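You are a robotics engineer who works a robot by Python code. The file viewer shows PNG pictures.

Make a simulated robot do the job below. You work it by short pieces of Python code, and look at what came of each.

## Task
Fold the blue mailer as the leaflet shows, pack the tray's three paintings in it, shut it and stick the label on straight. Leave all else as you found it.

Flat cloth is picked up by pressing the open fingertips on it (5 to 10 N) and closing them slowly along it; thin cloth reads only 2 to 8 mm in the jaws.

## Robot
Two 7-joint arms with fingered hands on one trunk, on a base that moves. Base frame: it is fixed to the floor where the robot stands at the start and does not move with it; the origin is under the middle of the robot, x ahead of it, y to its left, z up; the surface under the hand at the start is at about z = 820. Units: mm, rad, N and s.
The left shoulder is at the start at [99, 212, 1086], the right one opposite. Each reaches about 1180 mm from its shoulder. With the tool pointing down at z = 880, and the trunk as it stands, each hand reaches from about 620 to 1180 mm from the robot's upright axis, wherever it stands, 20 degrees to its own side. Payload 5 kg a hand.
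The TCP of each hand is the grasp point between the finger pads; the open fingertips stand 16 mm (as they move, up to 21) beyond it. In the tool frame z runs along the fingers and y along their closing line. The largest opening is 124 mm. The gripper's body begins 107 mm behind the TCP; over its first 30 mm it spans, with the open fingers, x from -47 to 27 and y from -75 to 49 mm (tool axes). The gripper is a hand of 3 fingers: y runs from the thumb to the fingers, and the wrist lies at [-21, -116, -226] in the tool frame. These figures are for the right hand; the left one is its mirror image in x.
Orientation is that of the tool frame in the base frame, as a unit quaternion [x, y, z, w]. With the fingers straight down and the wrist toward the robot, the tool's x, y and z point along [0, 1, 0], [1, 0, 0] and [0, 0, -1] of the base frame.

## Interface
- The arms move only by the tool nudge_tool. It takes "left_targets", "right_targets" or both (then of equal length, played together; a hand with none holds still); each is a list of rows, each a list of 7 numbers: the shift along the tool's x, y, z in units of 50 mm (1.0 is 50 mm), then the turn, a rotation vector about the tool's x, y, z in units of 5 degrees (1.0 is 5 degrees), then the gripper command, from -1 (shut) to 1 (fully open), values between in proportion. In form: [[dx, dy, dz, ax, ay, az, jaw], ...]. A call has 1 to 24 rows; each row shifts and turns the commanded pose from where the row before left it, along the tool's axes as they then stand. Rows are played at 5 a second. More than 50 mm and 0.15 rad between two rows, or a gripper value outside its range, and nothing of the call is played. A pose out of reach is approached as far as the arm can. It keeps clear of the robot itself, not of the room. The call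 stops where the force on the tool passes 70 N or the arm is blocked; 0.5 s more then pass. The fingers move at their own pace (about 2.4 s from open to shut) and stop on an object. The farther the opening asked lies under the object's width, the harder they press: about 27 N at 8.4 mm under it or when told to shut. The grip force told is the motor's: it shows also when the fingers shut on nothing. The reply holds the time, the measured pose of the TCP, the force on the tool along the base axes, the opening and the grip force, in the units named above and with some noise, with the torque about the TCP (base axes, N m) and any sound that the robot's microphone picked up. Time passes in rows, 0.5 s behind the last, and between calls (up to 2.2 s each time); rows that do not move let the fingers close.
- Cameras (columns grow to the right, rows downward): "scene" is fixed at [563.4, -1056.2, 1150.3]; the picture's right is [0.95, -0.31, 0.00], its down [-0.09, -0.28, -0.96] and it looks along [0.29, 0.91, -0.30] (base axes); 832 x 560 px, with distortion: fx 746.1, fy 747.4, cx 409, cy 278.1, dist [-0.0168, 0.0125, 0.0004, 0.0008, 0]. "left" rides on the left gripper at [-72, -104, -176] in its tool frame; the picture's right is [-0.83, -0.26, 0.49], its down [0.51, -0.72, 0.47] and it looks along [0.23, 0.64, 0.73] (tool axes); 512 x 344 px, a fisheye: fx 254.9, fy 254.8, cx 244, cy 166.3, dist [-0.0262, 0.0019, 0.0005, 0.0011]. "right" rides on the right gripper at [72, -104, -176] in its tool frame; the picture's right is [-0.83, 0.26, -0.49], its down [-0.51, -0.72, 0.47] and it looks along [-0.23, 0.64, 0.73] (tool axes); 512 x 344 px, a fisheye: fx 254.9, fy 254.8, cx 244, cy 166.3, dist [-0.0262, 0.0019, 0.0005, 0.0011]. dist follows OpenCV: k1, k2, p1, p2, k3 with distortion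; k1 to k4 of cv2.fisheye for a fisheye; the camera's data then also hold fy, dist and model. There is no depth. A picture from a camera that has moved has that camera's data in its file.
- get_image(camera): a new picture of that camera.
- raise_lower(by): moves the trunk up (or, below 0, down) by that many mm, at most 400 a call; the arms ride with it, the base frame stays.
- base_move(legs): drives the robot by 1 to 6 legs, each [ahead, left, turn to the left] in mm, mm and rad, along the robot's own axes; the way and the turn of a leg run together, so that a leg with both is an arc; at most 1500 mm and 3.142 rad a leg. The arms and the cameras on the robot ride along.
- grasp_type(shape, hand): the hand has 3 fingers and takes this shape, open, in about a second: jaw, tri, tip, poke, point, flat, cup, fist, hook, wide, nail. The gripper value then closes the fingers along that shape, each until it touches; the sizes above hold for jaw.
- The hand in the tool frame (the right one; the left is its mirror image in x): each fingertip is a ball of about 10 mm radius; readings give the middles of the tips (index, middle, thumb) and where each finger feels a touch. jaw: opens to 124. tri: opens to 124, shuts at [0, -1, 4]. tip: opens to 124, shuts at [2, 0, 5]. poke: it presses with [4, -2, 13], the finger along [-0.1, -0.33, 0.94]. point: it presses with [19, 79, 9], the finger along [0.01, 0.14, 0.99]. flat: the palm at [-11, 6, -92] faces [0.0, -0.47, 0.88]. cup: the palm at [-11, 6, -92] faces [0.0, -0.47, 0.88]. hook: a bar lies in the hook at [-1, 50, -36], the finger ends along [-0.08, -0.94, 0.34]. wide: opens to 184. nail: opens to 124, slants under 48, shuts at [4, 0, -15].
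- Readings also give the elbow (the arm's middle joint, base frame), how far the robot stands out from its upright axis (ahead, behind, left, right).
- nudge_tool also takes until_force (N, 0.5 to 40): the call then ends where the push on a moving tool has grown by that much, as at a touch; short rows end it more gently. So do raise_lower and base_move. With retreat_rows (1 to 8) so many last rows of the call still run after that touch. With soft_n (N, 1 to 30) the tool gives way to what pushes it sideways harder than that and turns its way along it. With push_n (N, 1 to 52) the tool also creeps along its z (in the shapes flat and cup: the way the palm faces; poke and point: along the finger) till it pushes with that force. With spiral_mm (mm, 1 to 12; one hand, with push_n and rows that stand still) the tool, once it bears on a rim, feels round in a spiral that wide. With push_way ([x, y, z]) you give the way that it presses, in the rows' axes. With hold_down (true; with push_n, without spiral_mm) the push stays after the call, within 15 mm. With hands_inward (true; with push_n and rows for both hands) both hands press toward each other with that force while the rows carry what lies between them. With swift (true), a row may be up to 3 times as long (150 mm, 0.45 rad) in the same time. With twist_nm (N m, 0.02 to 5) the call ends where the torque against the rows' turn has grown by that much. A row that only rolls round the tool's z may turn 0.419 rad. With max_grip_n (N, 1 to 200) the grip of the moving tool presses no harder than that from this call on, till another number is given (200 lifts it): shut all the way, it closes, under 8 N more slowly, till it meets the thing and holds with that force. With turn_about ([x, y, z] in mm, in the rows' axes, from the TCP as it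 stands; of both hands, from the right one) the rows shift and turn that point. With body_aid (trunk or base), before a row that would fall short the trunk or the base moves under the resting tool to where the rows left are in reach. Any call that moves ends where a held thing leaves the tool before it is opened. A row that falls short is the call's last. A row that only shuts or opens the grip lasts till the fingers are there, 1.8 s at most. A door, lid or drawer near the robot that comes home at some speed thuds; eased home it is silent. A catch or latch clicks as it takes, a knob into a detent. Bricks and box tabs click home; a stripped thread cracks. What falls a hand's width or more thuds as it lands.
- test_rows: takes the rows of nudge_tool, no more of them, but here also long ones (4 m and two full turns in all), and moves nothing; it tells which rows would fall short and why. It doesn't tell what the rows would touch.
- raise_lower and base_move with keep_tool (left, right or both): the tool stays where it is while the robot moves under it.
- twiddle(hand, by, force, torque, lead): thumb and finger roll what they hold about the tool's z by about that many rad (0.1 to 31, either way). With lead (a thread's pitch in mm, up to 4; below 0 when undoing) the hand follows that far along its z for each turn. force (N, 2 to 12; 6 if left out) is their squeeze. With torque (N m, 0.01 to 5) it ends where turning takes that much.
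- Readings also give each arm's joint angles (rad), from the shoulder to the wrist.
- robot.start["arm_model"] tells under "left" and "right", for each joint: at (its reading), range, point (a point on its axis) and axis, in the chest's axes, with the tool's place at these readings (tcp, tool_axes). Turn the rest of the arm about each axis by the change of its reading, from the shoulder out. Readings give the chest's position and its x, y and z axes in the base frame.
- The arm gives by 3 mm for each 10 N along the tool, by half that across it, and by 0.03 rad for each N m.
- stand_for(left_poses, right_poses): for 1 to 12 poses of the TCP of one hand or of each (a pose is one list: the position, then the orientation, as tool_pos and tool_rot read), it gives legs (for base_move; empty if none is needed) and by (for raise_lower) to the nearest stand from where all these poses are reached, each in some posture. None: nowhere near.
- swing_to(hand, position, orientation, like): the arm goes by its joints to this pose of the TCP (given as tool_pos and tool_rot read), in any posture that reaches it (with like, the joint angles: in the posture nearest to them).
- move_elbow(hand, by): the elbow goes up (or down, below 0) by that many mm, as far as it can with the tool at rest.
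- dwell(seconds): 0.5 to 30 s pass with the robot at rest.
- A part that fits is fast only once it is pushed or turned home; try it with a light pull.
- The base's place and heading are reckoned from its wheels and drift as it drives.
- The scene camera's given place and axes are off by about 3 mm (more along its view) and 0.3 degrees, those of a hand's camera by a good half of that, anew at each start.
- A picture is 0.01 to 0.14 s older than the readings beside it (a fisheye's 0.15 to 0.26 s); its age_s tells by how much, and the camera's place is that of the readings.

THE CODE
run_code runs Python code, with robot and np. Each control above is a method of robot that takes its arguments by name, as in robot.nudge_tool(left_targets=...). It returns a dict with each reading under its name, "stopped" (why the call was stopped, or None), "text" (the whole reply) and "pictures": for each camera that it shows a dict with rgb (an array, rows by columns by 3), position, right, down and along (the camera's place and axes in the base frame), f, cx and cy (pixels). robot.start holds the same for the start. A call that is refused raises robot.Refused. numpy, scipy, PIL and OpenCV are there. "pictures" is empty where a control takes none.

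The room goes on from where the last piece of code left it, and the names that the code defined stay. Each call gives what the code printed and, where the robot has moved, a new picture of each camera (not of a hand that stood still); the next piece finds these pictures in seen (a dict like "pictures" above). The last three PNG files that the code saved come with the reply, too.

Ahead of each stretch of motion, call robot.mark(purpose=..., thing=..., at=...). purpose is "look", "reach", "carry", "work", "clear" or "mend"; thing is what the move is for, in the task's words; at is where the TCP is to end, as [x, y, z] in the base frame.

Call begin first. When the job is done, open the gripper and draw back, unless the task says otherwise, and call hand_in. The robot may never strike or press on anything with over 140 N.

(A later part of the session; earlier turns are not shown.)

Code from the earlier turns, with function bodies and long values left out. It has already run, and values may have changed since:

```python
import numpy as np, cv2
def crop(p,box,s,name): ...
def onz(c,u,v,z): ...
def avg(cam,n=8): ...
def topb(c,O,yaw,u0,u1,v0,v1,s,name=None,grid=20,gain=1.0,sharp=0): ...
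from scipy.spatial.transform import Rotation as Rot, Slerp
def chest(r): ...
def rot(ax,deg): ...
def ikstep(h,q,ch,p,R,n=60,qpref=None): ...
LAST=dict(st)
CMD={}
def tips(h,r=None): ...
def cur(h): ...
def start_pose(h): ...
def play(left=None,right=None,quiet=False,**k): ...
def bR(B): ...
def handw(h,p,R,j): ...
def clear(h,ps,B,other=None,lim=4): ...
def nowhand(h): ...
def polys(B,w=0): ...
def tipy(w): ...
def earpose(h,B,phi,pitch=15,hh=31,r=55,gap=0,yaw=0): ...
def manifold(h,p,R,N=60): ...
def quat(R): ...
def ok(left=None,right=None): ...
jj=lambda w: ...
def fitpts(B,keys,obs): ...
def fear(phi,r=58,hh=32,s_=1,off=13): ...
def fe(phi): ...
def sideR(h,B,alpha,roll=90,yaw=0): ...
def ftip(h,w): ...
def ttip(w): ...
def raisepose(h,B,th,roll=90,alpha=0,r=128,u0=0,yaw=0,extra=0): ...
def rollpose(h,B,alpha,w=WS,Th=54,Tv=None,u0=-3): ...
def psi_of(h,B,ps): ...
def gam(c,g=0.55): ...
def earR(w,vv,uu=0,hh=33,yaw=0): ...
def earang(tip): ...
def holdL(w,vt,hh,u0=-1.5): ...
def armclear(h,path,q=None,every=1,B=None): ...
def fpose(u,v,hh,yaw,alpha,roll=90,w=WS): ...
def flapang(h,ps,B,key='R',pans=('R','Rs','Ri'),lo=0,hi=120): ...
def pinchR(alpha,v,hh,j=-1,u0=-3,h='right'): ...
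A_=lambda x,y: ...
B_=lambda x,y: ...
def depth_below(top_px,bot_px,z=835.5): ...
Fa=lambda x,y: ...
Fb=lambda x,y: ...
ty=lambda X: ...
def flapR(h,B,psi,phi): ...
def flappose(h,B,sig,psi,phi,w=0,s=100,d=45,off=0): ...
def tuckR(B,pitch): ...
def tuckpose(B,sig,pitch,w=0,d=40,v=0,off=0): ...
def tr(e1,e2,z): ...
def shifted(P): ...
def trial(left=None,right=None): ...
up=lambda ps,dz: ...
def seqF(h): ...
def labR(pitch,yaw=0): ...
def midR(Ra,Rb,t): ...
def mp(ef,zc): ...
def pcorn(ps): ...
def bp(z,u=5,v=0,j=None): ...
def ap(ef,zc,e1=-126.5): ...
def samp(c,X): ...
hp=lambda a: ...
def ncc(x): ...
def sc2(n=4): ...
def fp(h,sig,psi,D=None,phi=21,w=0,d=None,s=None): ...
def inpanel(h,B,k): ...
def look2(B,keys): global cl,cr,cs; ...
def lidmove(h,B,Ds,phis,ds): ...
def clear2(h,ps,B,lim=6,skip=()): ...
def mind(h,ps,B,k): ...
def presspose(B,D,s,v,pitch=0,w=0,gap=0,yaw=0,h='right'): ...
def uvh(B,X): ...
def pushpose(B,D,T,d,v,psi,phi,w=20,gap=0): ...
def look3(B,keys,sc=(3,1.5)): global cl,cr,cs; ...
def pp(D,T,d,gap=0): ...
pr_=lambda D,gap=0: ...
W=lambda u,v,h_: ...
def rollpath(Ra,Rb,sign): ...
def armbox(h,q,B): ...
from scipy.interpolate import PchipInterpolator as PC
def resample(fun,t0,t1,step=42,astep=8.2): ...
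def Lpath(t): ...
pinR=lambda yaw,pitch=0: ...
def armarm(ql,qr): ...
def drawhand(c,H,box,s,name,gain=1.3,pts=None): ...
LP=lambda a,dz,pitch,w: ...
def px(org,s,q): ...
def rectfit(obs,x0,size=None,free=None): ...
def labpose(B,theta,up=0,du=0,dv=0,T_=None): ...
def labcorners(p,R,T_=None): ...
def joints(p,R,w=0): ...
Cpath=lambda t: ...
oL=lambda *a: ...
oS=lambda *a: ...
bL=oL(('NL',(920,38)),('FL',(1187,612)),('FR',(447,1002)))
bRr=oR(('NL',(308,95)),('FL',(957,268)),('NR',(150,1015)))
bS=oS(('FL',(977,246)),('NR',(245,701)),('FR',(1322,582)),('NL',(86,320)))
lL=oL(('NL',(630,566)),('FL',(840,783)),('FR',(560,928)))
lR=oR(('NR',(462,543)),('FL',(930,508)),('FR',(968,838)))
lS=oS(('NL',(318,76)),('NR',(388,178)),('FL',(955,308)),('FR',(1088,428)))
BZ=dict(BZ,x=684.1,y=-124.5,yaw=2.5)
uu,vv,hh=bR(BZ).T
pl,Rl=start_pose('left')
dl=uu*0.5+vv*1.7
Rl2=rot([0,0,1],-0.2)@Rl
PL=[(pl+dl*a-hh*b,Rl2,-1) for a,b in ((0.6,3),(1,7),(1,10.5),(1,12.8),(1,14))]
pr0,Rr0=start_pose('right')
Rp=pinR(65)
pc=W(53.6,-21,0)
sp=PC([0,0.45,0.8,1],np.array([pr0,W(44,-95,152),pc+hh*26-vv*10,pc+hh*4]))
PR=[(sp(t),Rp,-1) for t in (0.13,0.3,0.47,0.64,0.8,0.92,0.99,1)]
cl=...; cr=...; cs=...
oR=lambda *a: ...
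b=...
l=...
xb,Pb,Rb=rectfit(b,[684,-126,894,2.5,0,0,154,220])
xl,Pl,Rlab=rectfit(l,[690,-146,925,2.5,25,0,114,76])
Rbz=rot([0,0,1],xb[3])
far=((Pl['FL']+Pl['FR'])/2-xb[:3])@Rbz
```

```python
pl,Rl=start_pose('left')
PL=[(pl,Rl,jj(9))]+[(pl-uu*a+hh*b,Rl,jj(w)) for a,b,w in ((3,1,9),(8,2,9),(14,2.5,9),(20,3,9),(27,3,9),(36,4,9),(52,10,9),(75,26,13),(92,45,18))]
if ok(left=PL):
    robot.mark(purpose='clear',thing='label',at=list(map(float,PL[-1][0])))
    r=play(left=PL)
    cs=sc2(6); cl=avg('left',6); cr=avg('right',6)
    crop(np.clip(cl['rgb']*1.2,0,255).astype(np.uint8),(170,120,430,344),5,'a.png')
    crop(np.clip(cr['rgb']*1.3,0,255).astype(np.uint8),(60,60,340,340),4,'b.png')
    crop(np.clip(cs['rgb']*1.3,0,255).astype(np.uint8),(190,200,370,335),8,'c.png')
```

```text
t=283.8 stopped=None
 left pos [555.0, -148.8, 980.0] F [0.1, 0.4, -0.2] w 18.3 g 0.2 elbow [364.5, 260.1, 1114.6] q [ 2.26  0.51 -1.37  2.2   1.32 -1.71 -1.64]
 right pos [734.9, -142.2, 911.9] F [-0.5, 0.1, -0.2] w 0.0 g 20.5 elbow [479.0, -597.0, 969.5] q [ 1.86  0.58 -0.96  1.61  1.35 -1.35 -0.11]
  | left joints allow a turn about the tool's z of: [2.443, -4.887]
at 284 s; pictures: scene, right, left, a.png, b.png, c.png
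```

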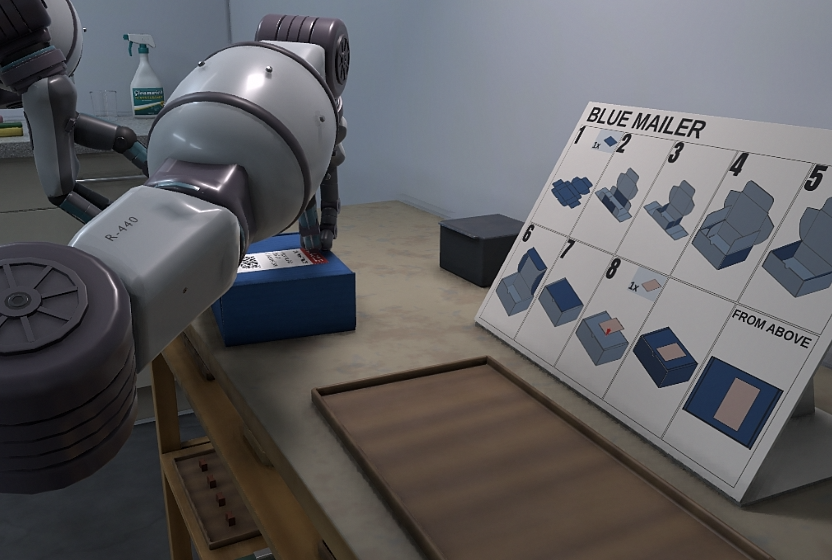

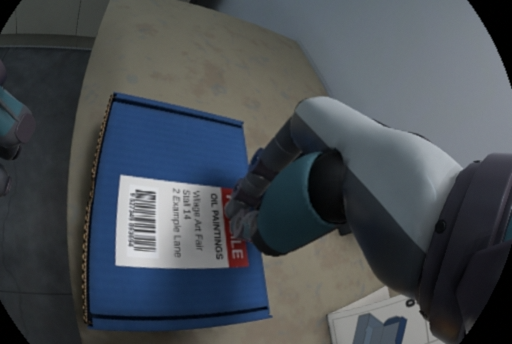

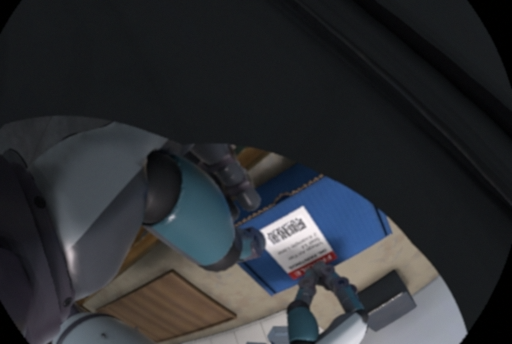

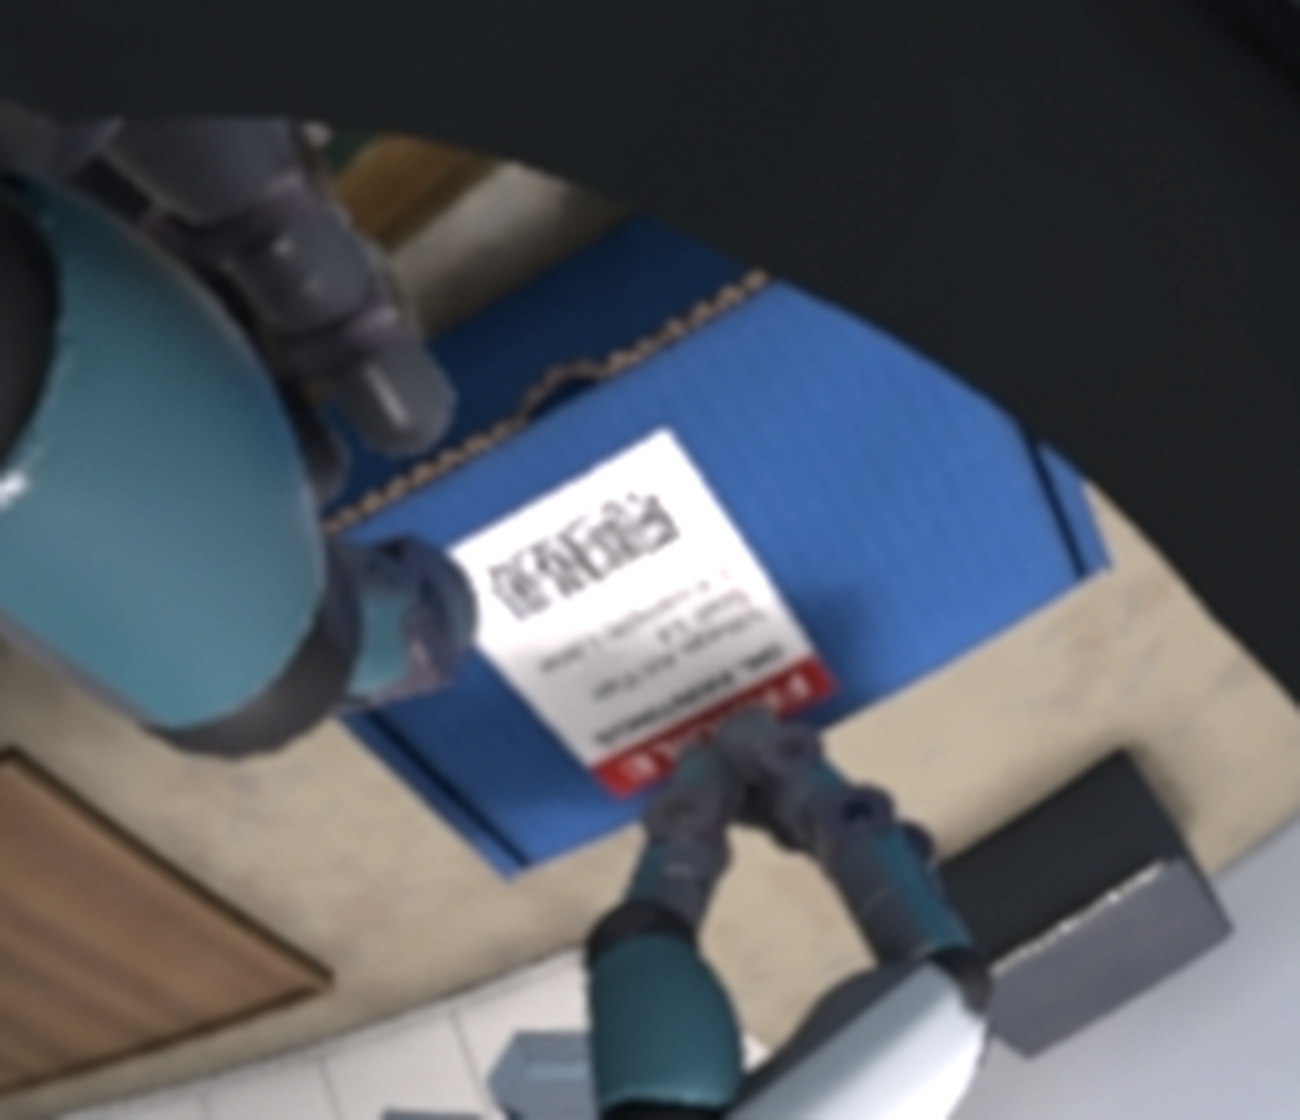

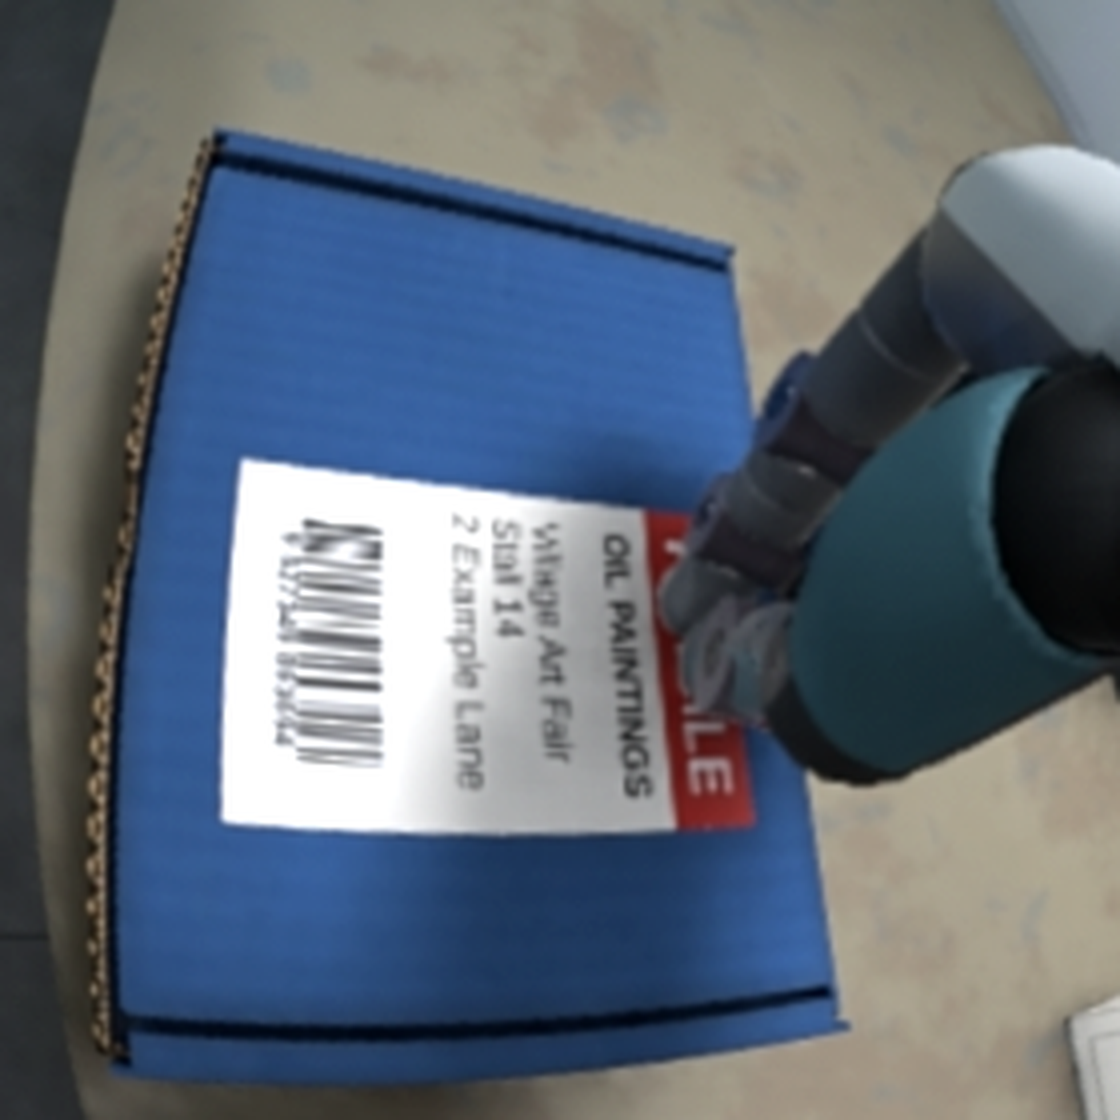

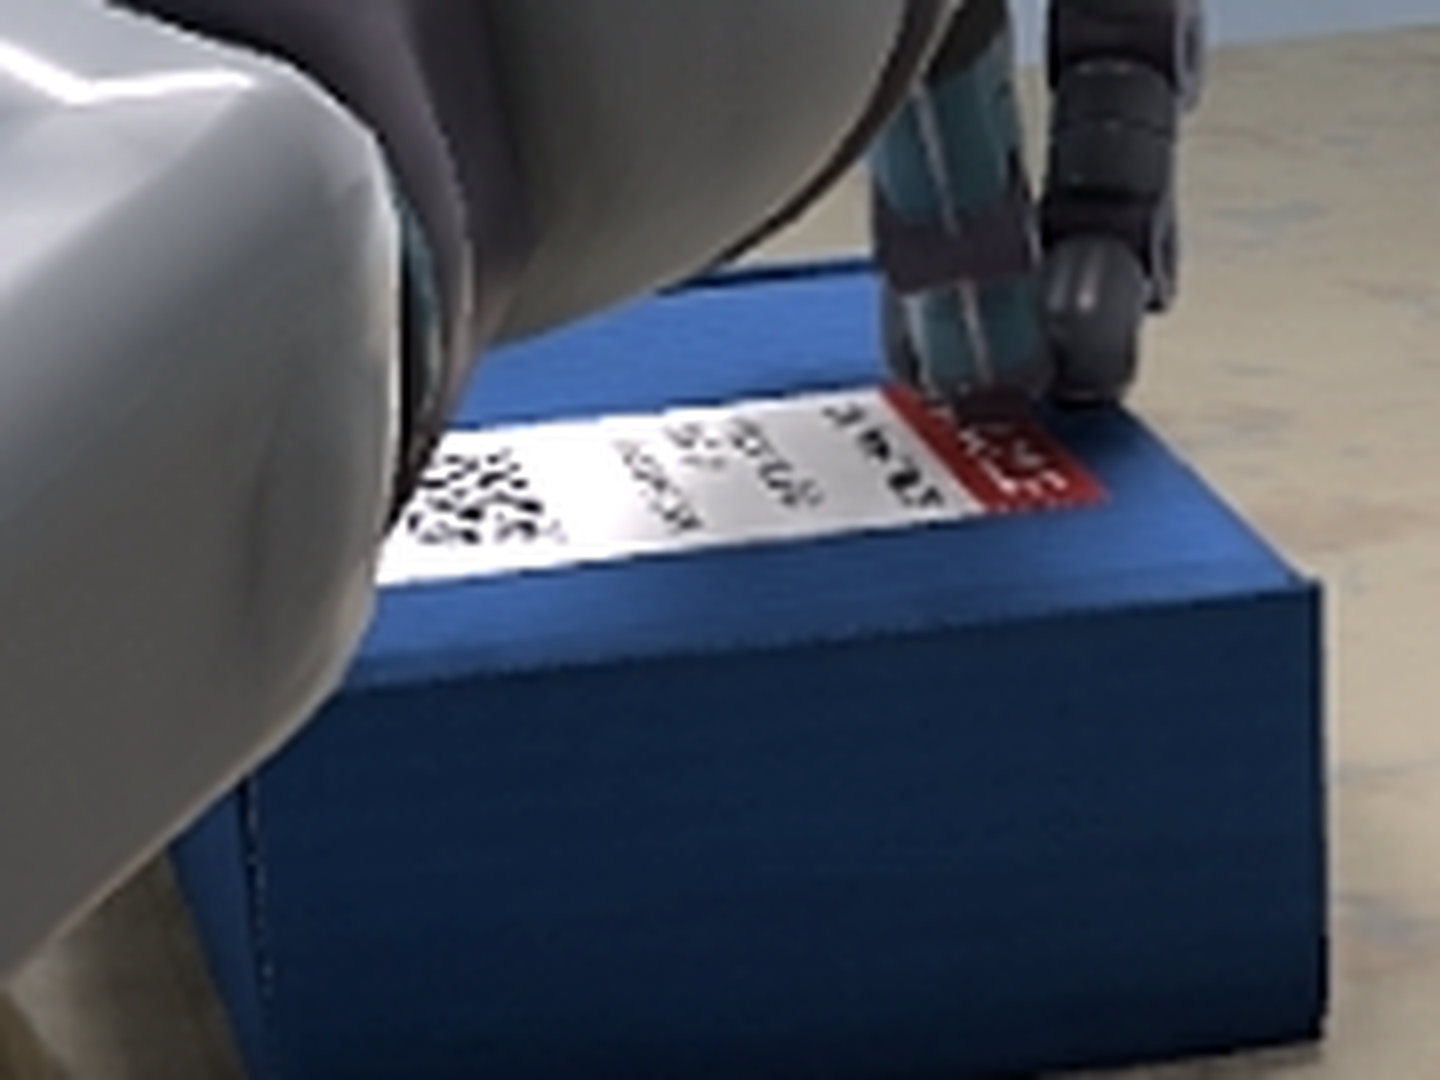

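```python
oL=lambda *a:[(cl,k,px((170,120),5,q)) for k,q in a]
b=oL(('FL',(1112,566)),('FR',(510,881)))+oR(('NL',(217,127)),('FL',(735,246)),('FR',(851,1027)),('NR',(113,1070)))+oS(('FR',(1322,582)))
l=oL(('NL',(668,427)),('FL',(836,690)),('FR',(620,801)))+oR(('NL',(241,457)),('NR',(221,824)),('FR',(755,828)))+oS(('FR',(1108,498)))
xb,Pb,Rb=rectfit(b,[684,-126,894,2.5,0,0,154,220]); xl,Pl,Rlab=rectfit(l,[690,-146,895,2.5,0,0,114,76])
Rbz=rot([0,0,1],xb[3]); print({k:((v-xb[:3])@Rbz).round(1) for k,v in Pl.items()},'dyaw %.1f'%(xl[3]-xb[3]))
topb(cr,np.array([684.3,-124,892.]),np.radians(2.5),-95,95,-125,125,5,'a.png',20,1.2)
```

```text
x [ 685.6 -123.5  891.3    2.5   -0.6   -0.2  153.4  216.5] res 1.2
x [ 688.1 -145.   892.5    2.6   -2.9    1.8  112.1   75.9] res 1.4
{'NL': array([-54.6,  16.2,  -0.4]), 'NR': array([-54.2, -59.6,  -2.8]), 'FL': array([57.4, 16.5,  5.4]), 'FR': array([ 57.7, -59.3,   2.9])} dyaw 0.2
at 284 s; pictures: a.png
```

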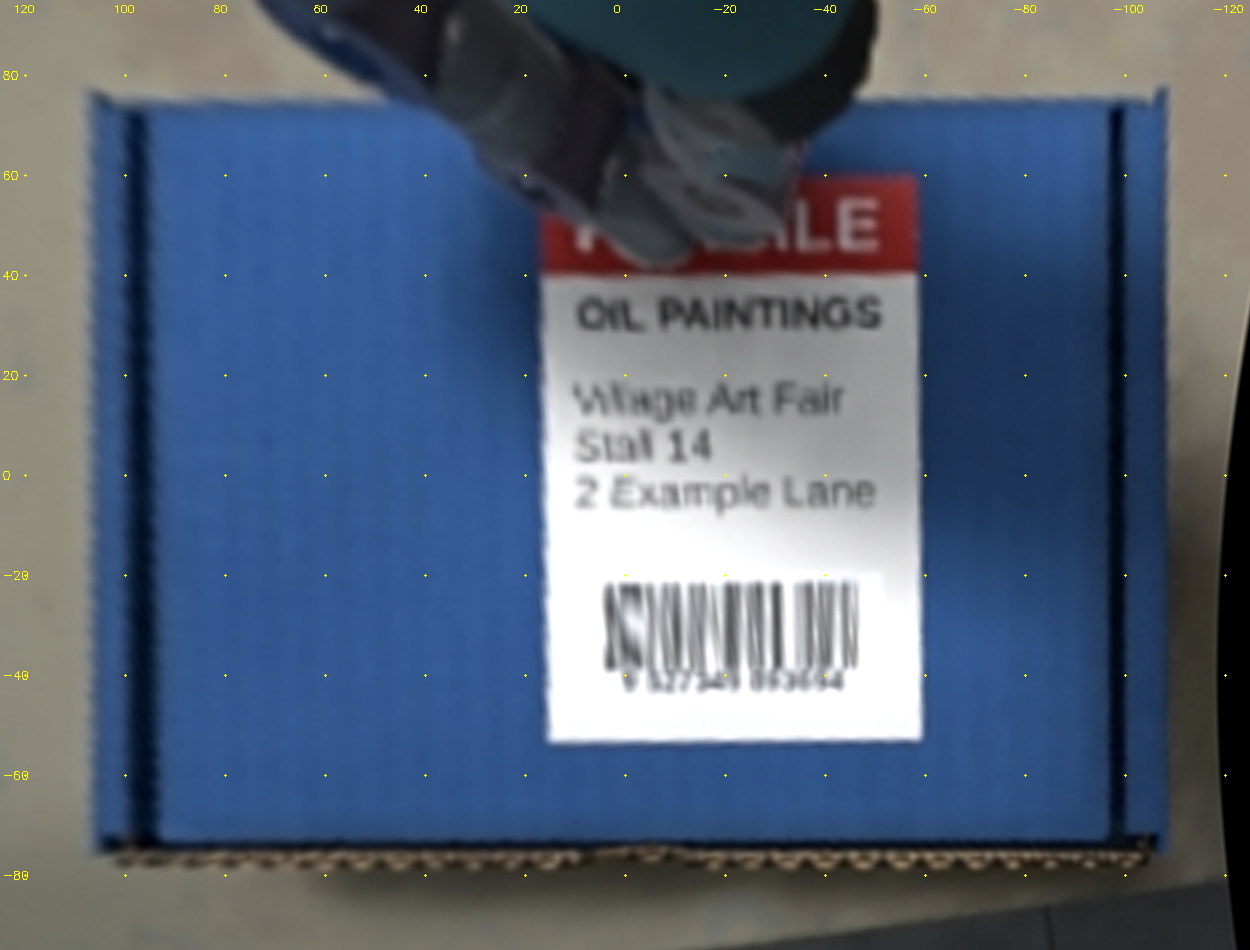

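```python
cr0=cr; CMD.pop('right',None); p,R=cur('right'); R=pinR(65) if Rot.from_matrix(R.T@pinR(65)).magnitude()<0.03 else R
robot.mark(purpose='work',thing='label',at=list(map(float,p-uu*8-hh*3)))
r=play(right=[(p,R,-1)]*6+[(p-uu*a,R,-1) for a in (2.5,5,7.5,8)],push_n=8)
cs=sc2(6); cr=avg('right',6)
topb(cr,np.array([684.3,-124,892.]),np.radians(2.5),-95,95,-125,125,5,'a.png',20,1.2)
crop(np.clip(cs['rgb']*1.3,0,255).astype(np.uint8),(190,200,370,335),8,'c.png')
```

```text
t=286.0 stopped=None
 left pos [554.8, -149.3, 980.2] F [-0.5, 0.1, 0.3] w 18.3 g 0.0 elbow [364.5, 260.1, 1114.6] q [ 2.26  0.51 -1.37  2.2   1.32 -1.71 -1.64]
 right pos [728.3, -141.7, 910.4] F [3.9, 0.7, 8.7] w 0.0 g 19.5 elbow [476.7, -599.6, 962.8] q [ 1.85  0.59 -0.95  1.64  1.35 -1.34 -0.1 ]
  | right joints allow a turn about the tool's z of: [3.142, -2.793]
at 286 s; pictures: scene, right, a.png, c.png
```

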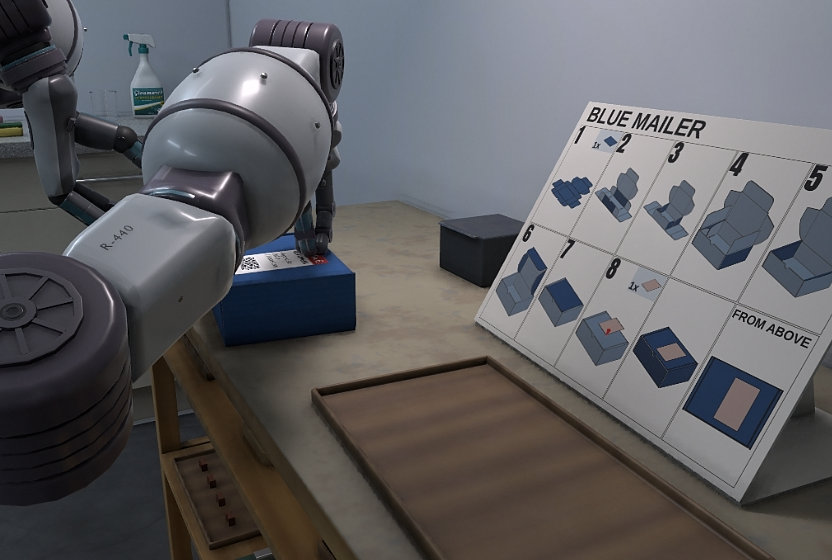

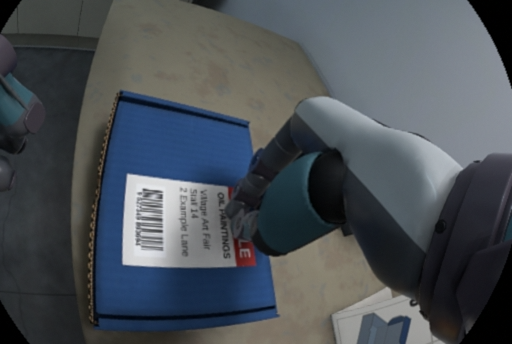

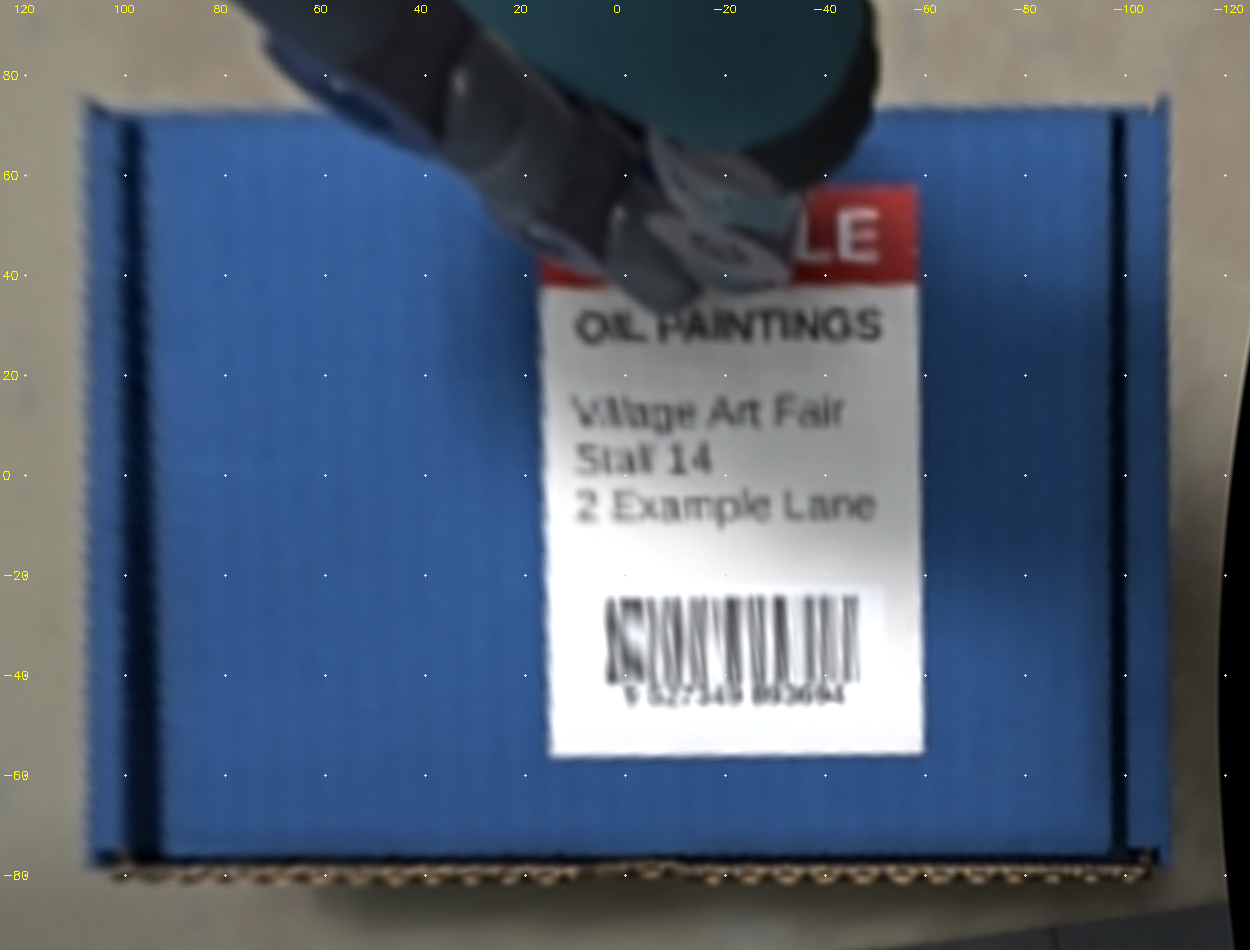

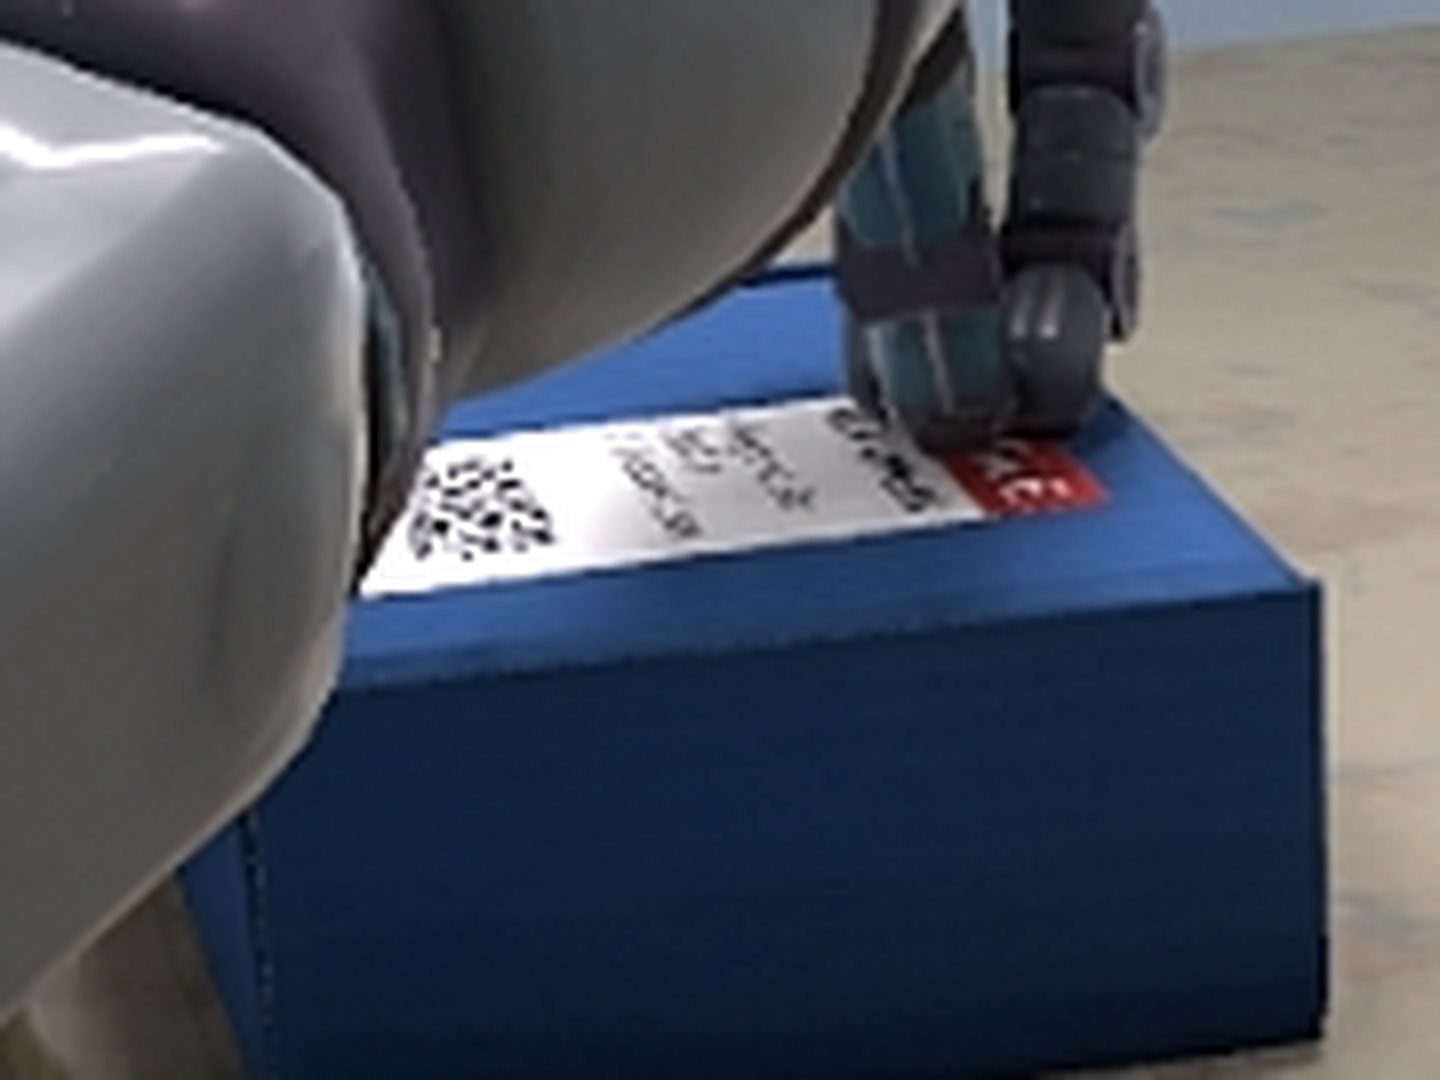

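```python
CMD.pop('right',None); p,R=cur('right'); p=p-hh*1.5
PR=[(p-uu*a-hh*a*0.04,R,-1) for a in (5,14,24,34,44,54,64,73,79,80,80)]
print(uvh(BZ,PR[-1][0]).round(0),[x for x in clear('right',PR[-1],BZ,other=nowhand('left'),lim=25) if 'other' in x])
if ok(right=PR):
    robot.mark(purpose='work',thing='label',at=list(map(float,PR[-1][0])))
    r=play(right=PR,push_n=7)
    cs=sc2(6); cr=avg('right',6)
    topb(cr,np.array([684.3,-124,890.]),np.radians(2.5),-95,95,-125,125,5,'a.png',20,1.2)
    crop(np.clip(cs['rgb']*1.3,0,255).astype(np.uint8),(190,200,370,335),8,'c.png')
```

```text
[-37. -19.  85.] []
t=288.5 stopped=None
 left pos [555.0, -149.2, 980.1] F [-0.5, 0.2, -0.1] w 18.3 g 0.2 elbow [364.5, 260.1, 1114.6] q [ 2.26  0.51 -1.37  2.2   1.32 -1.71 -1.64]
 right pos [647.0, -147.1, 905.7] F [2.7, 1.4, 7.7] w 0.0 g 20.3 elbow [458.8, -629.9, 949.3] q [ 1.8   0.66 -0.94  1.87  1.32 -1.36  0.06]
  | right joints allow a turn about the tool's z of: [3.142, -2.967]
at 289 s; pictures: scene, right, a.png, c.png
```

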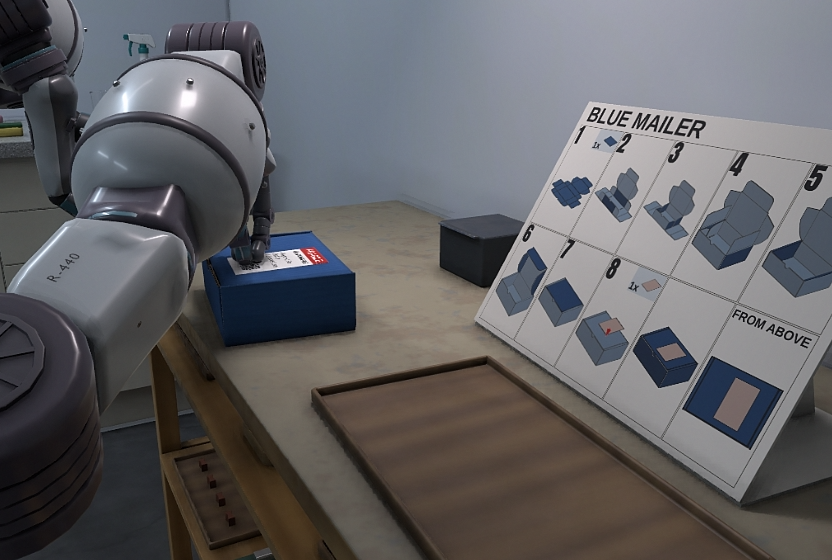

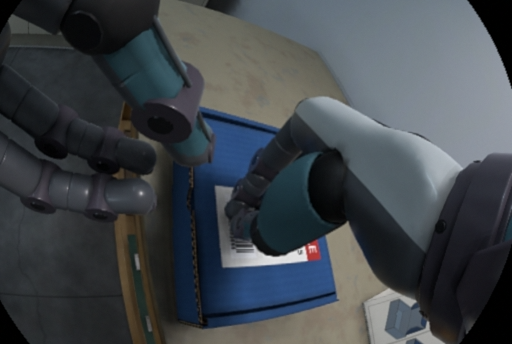

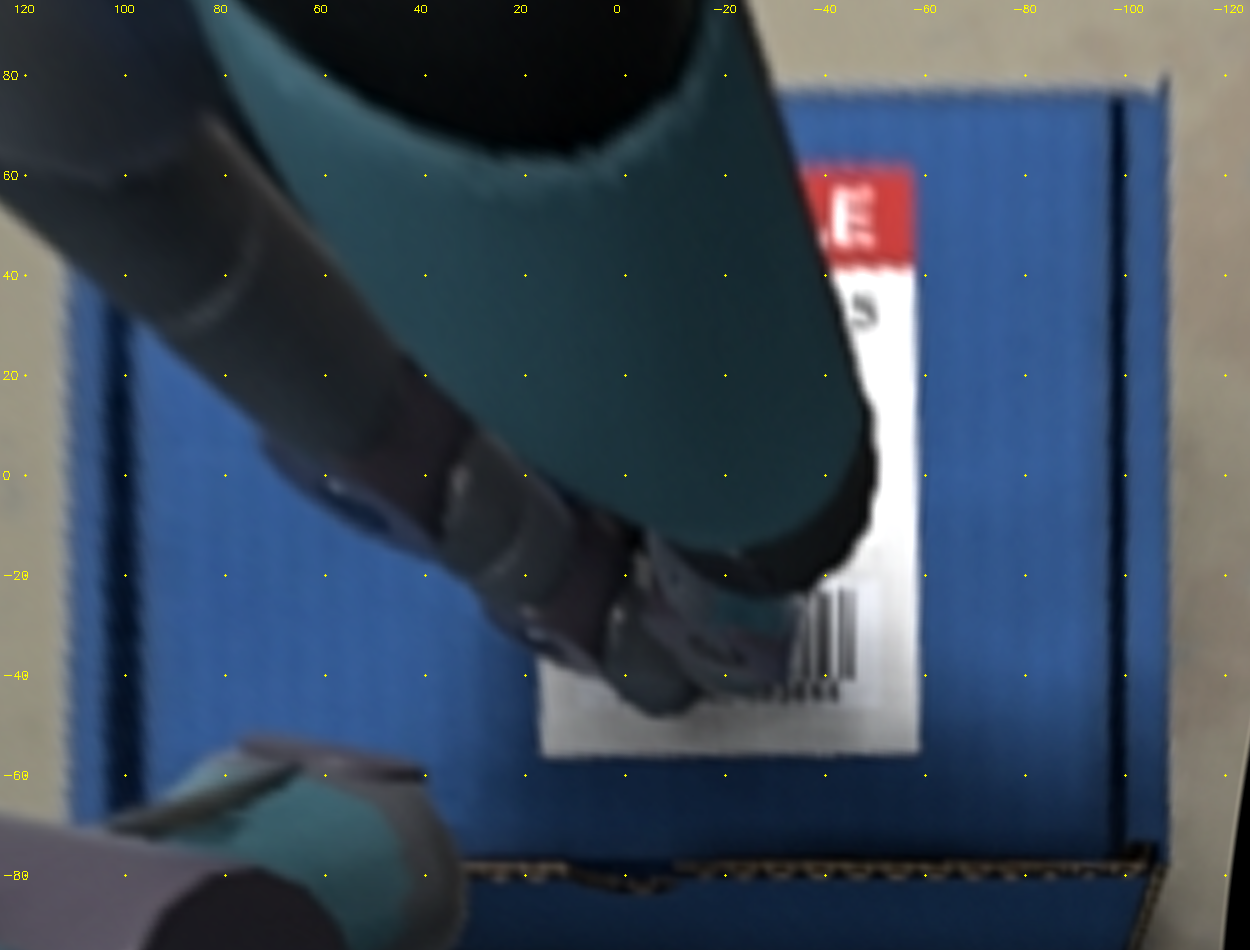

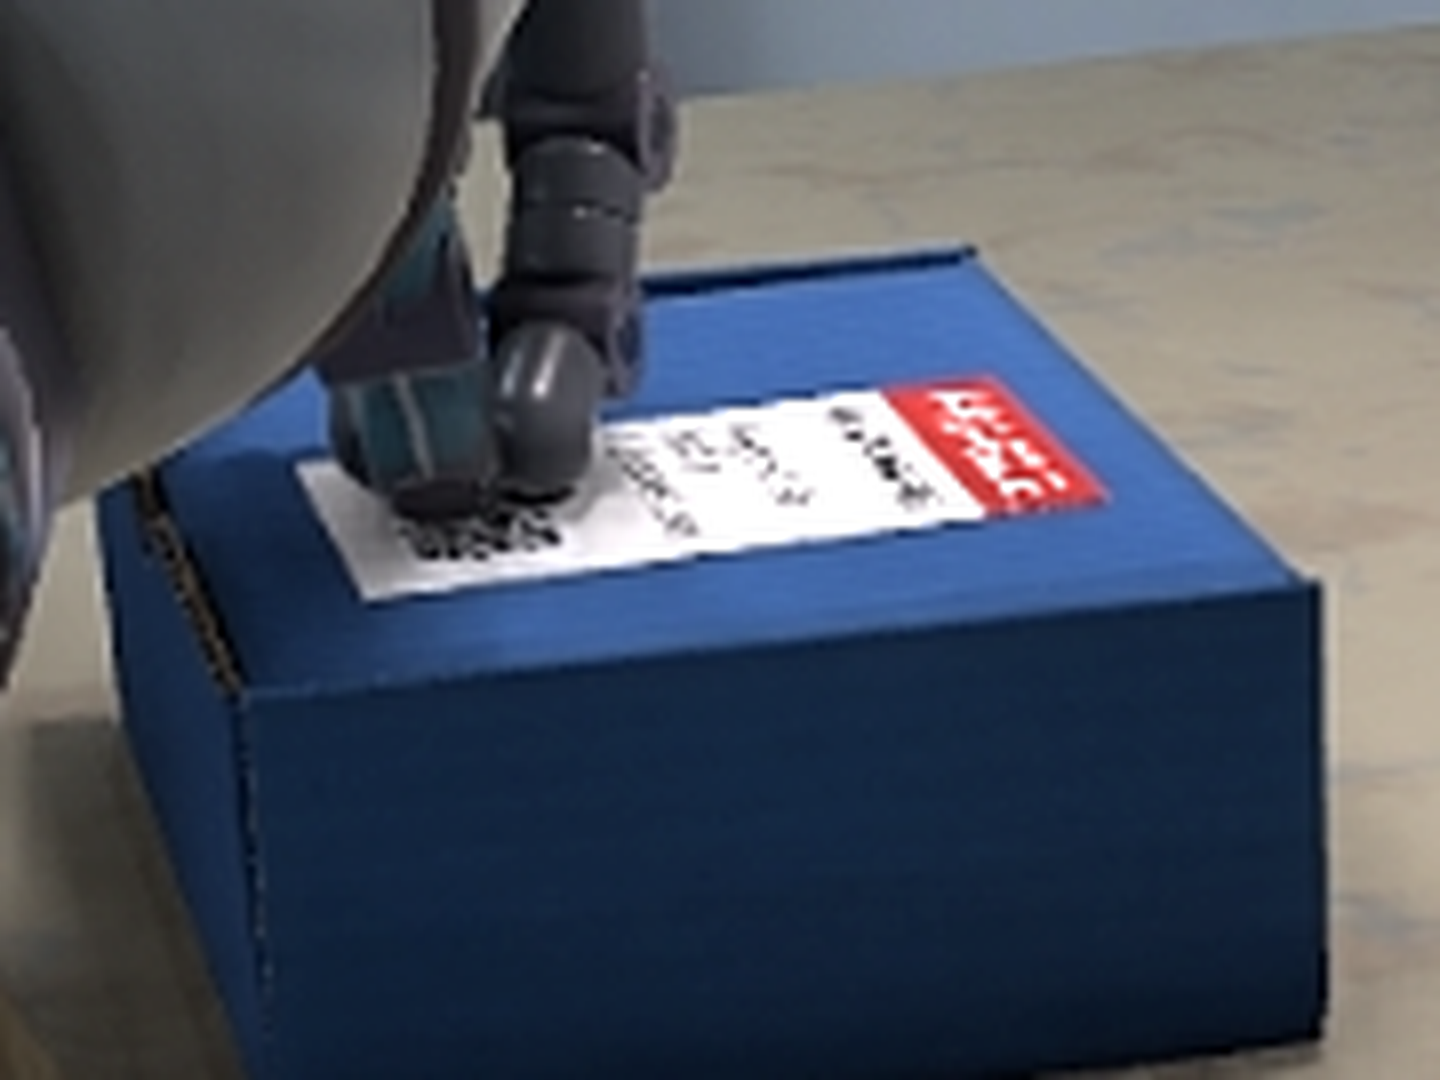

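```python
CMD.pop('right',None); pr0,Rr0=cur('right'); pl,Rl=start_pose('left')
spR=PC([0,0.12,0.4,1],np.array([pr0,pr0+hh*22,W(-40,-70,165),W(-45,-235,205)]))
spL=PC([0,0.45,1],np.array([pl,W(-135,60,180),W(-130,190,205)]))
Rle=rot([0,0,1],-12)@Rl
ts=[0.05,0.13,0.23,0.33,0.43,0.53,0.63,0.73,0.83,0.92,0.98,1,1]
jr=[-1,-1,-0.8,-0.6,-0.4,-0.2,0,0.2,0.4,0.6,0.8,1,1]
PR=[(spR(t),Rr0,j) for t,j in zip(ts,jr)]; PL=[(spL(t),midR(Rl,Rle,t),min(1,jj(18)+0.16*(i+1))) for i,t in enumerate(ts)]
ql=np.array(LAST['left_joint angles']); qr=np.array(LAST['right_joint angles'])
for i,(a,b) in enumerate(zip(PL,PR)):
    ql,e1=ikstep('left',ql,chest(LAST),a[0],a[1],15); qr,e2=ikstep('right',qr,chest(LAST),b[0],b[1],15)
    print(i,ql.round(2),qr.round(2),round(e1+e2,3),clear('left',a,BZ,other=handw('right',*b),lim=15),clear('right',b,BZ,lim=10))
print(ok(left=PL,right=PR))
```

```text
0 [ 2.25  0.53 -1.36  2.21  1.33 -1.7  -1.67] [ 1.81  0.66 -0.93  1.88  1.33 -1.37  0.06] 0.001 [] ['indextip-D 5', 'middletip-D 5', 'thumbtip-D 3']
1 [ 2.25  0.56 -1.35  2.22  1.34 -1.69 -1.7 ] [ 1.83  0.65 -0.93  1.87  1.34 -1.39  0.06] 0.002 [] []
2 [ 2.25  0.61 -1.34  2.24  1.36 -1.68 -1.75] [ 1.85  0.67 -0.91  1.87  1.38 -1.41  0.06] 0.0 [] []
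3 [ 2.25  0.66 -1.32  2.25  1.38 -1.67 -1.8 ] [ 1.87  0.7  -0.88  1.88  1.42 -1.44  0.04] 0.0 [] []
4 [ 2.25  0.71 -1.31  2.26  1.39 -1.66 -1.86] [ 1.88  0.73 -0.86  1.88  1.46 -1.45  0.02] 0.0 [] []
5 [ 2.25  0.76 -1.29  2.27  1.41 -1.65 -1.92] [ 1.88  0.77 -0.83  1.88  1.49 -1.47  0.  ] 0.0 [] []
6 [ 2.25  0.82 -1.28  2.27  1.43 -1.63 -1.99] [ 1.88  0.81 -0.81  1.89  1.52 -1.48 -0.03] 0.0 [] []
7 [ 2.25  0.87 -1.26  2.27  1.45 -1.62 -2.07] [ 1.88  0.85 -0.79  1.89  1.56 -1.49 -0.06] 0.0 [] []
8 [ 2.24  0.93 -1.25  2.26  1.47 -1.6  -2.15] [ 1.87  0.9  -0.76  1.88  1.6  -1.5  -0.1 ] 0.0 [] []
9 [ 2.24  0.98 -1.23  2.26  1.49 -1.59 -2.22] [ 1.86  0.94 -0.74  1.88  1.63 -1.5  -0.14] 0.0 [] []
10 [ 2.23  1.02 -1.23  2.25  1.5  -1.58 -2.27] [ 1.85  0.97 -0.73  1.87  1.65 -1.5  -0.17] 0.0 [] []
11 [ 2.23  1.03 -1.22  2.24  1.51 -1.58 -2.29] [ 1.84  0.98 -0.72  1.87  1.66 -1.5  -0.18] 0.0 [] []
12 [ 2.23  1.03 -1.22  2.24  1.51 -1.58 -2.29] [ 1.84  0.98 -0.72  1.87  1.66 -1.5  -0.18] 0.0 [] []
True
at 289 s; pictures: scene
```

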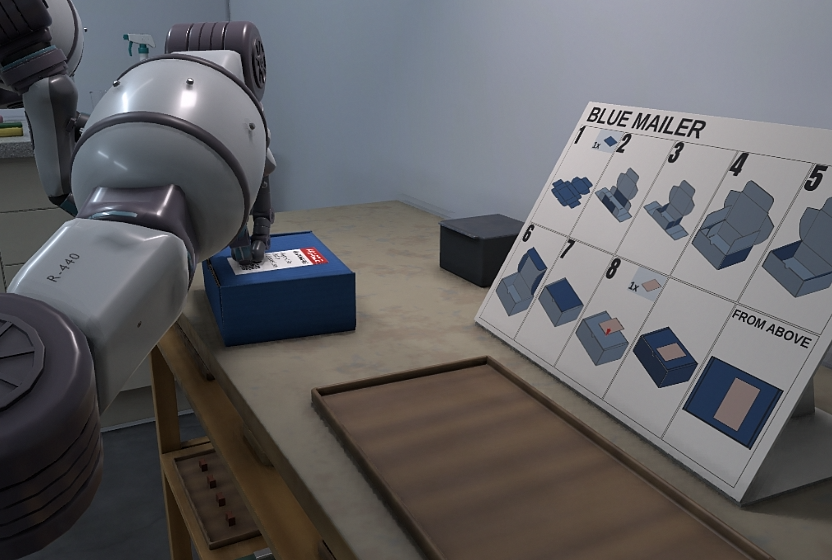

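```python
robot.mark(purpose='work',thing='label',at=list(map(float,pr0)))
r=play(right=[(pr0,Rr0,-1)]*5,push_n=13)
robot.mark(purpose='clear',thing='blue mailer',at=list(map(float,PR[-1][0])))
r=play(left=PL,right=PR,max_grip_n=200)
cs=sc2(8); cr=avg('right',8); cl=avg('left',8)
topb(cr,np.array([684.3,-124,891.]),np.radians(2.5),-95,95,-125,125,5,'a.png',20,1.2)
crop(np.clip(cs['rgb']*1.3,0,255).astype(np.uint8),(190,210,370,355),8,'b.png')
crop(np.clip(cl['rgb']*1.3,0,255).astype(np.uint8),(0,0,512,344),3,'c.png')
```

```text
t=289.7 stopped=None
 left pos [554.5, -149.2, 980.3] F [0.1, -0.1, -0.3] w 18.3 g 0.0 elbow [364.5, 260.1, 1114.6] q [ 2.26  0.51 -1.37  2.2   1.32 -1.71 -1.64]
 right pos [646.9, -147.0, 905.5] F [1.1, 0.6, 12.8] w 0.0 g 20.3 elbow [456.3, -630.2, 945.3] q [ 1.79  0.66 -0.94  1.87  1.32 -1.36  0.05]
  | left_mean force: [-0.04, -0.31, -0.09]
  | right_mean force: [2.33, 0.54, 11.07]
  | right joints allow a turn about the tool's z of: [1.222, -2.967]
t=292.8 stopped=None
 left pos [545.7, 59.5, 1028.0] F [-0.5, -0.6, 0.7] w 93.4 g 0.0 elbow [173.8, 421.5, 1109.4] q [ 2.23  1.03 -1.23  2.25  1.5  -1.57 -2.29]
 right pos [650.8, -359.6, 1020.4] F [0.8, -1.0, -0.7] w 61.1 g 0.0 elbow [383.2, -759.5, 1006.6] q [ 1.83  0.98 -0.72  1.87  1.65 -1.51 -0.18]
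  | left joints allow a turn about the tool's z of: [1.396, -2.094]
  | right joints allow a turn about the tool's z of: [3.142, -2.793]
at 295 s; pictures: scene, right, left, a.png, b.png, c.png
```

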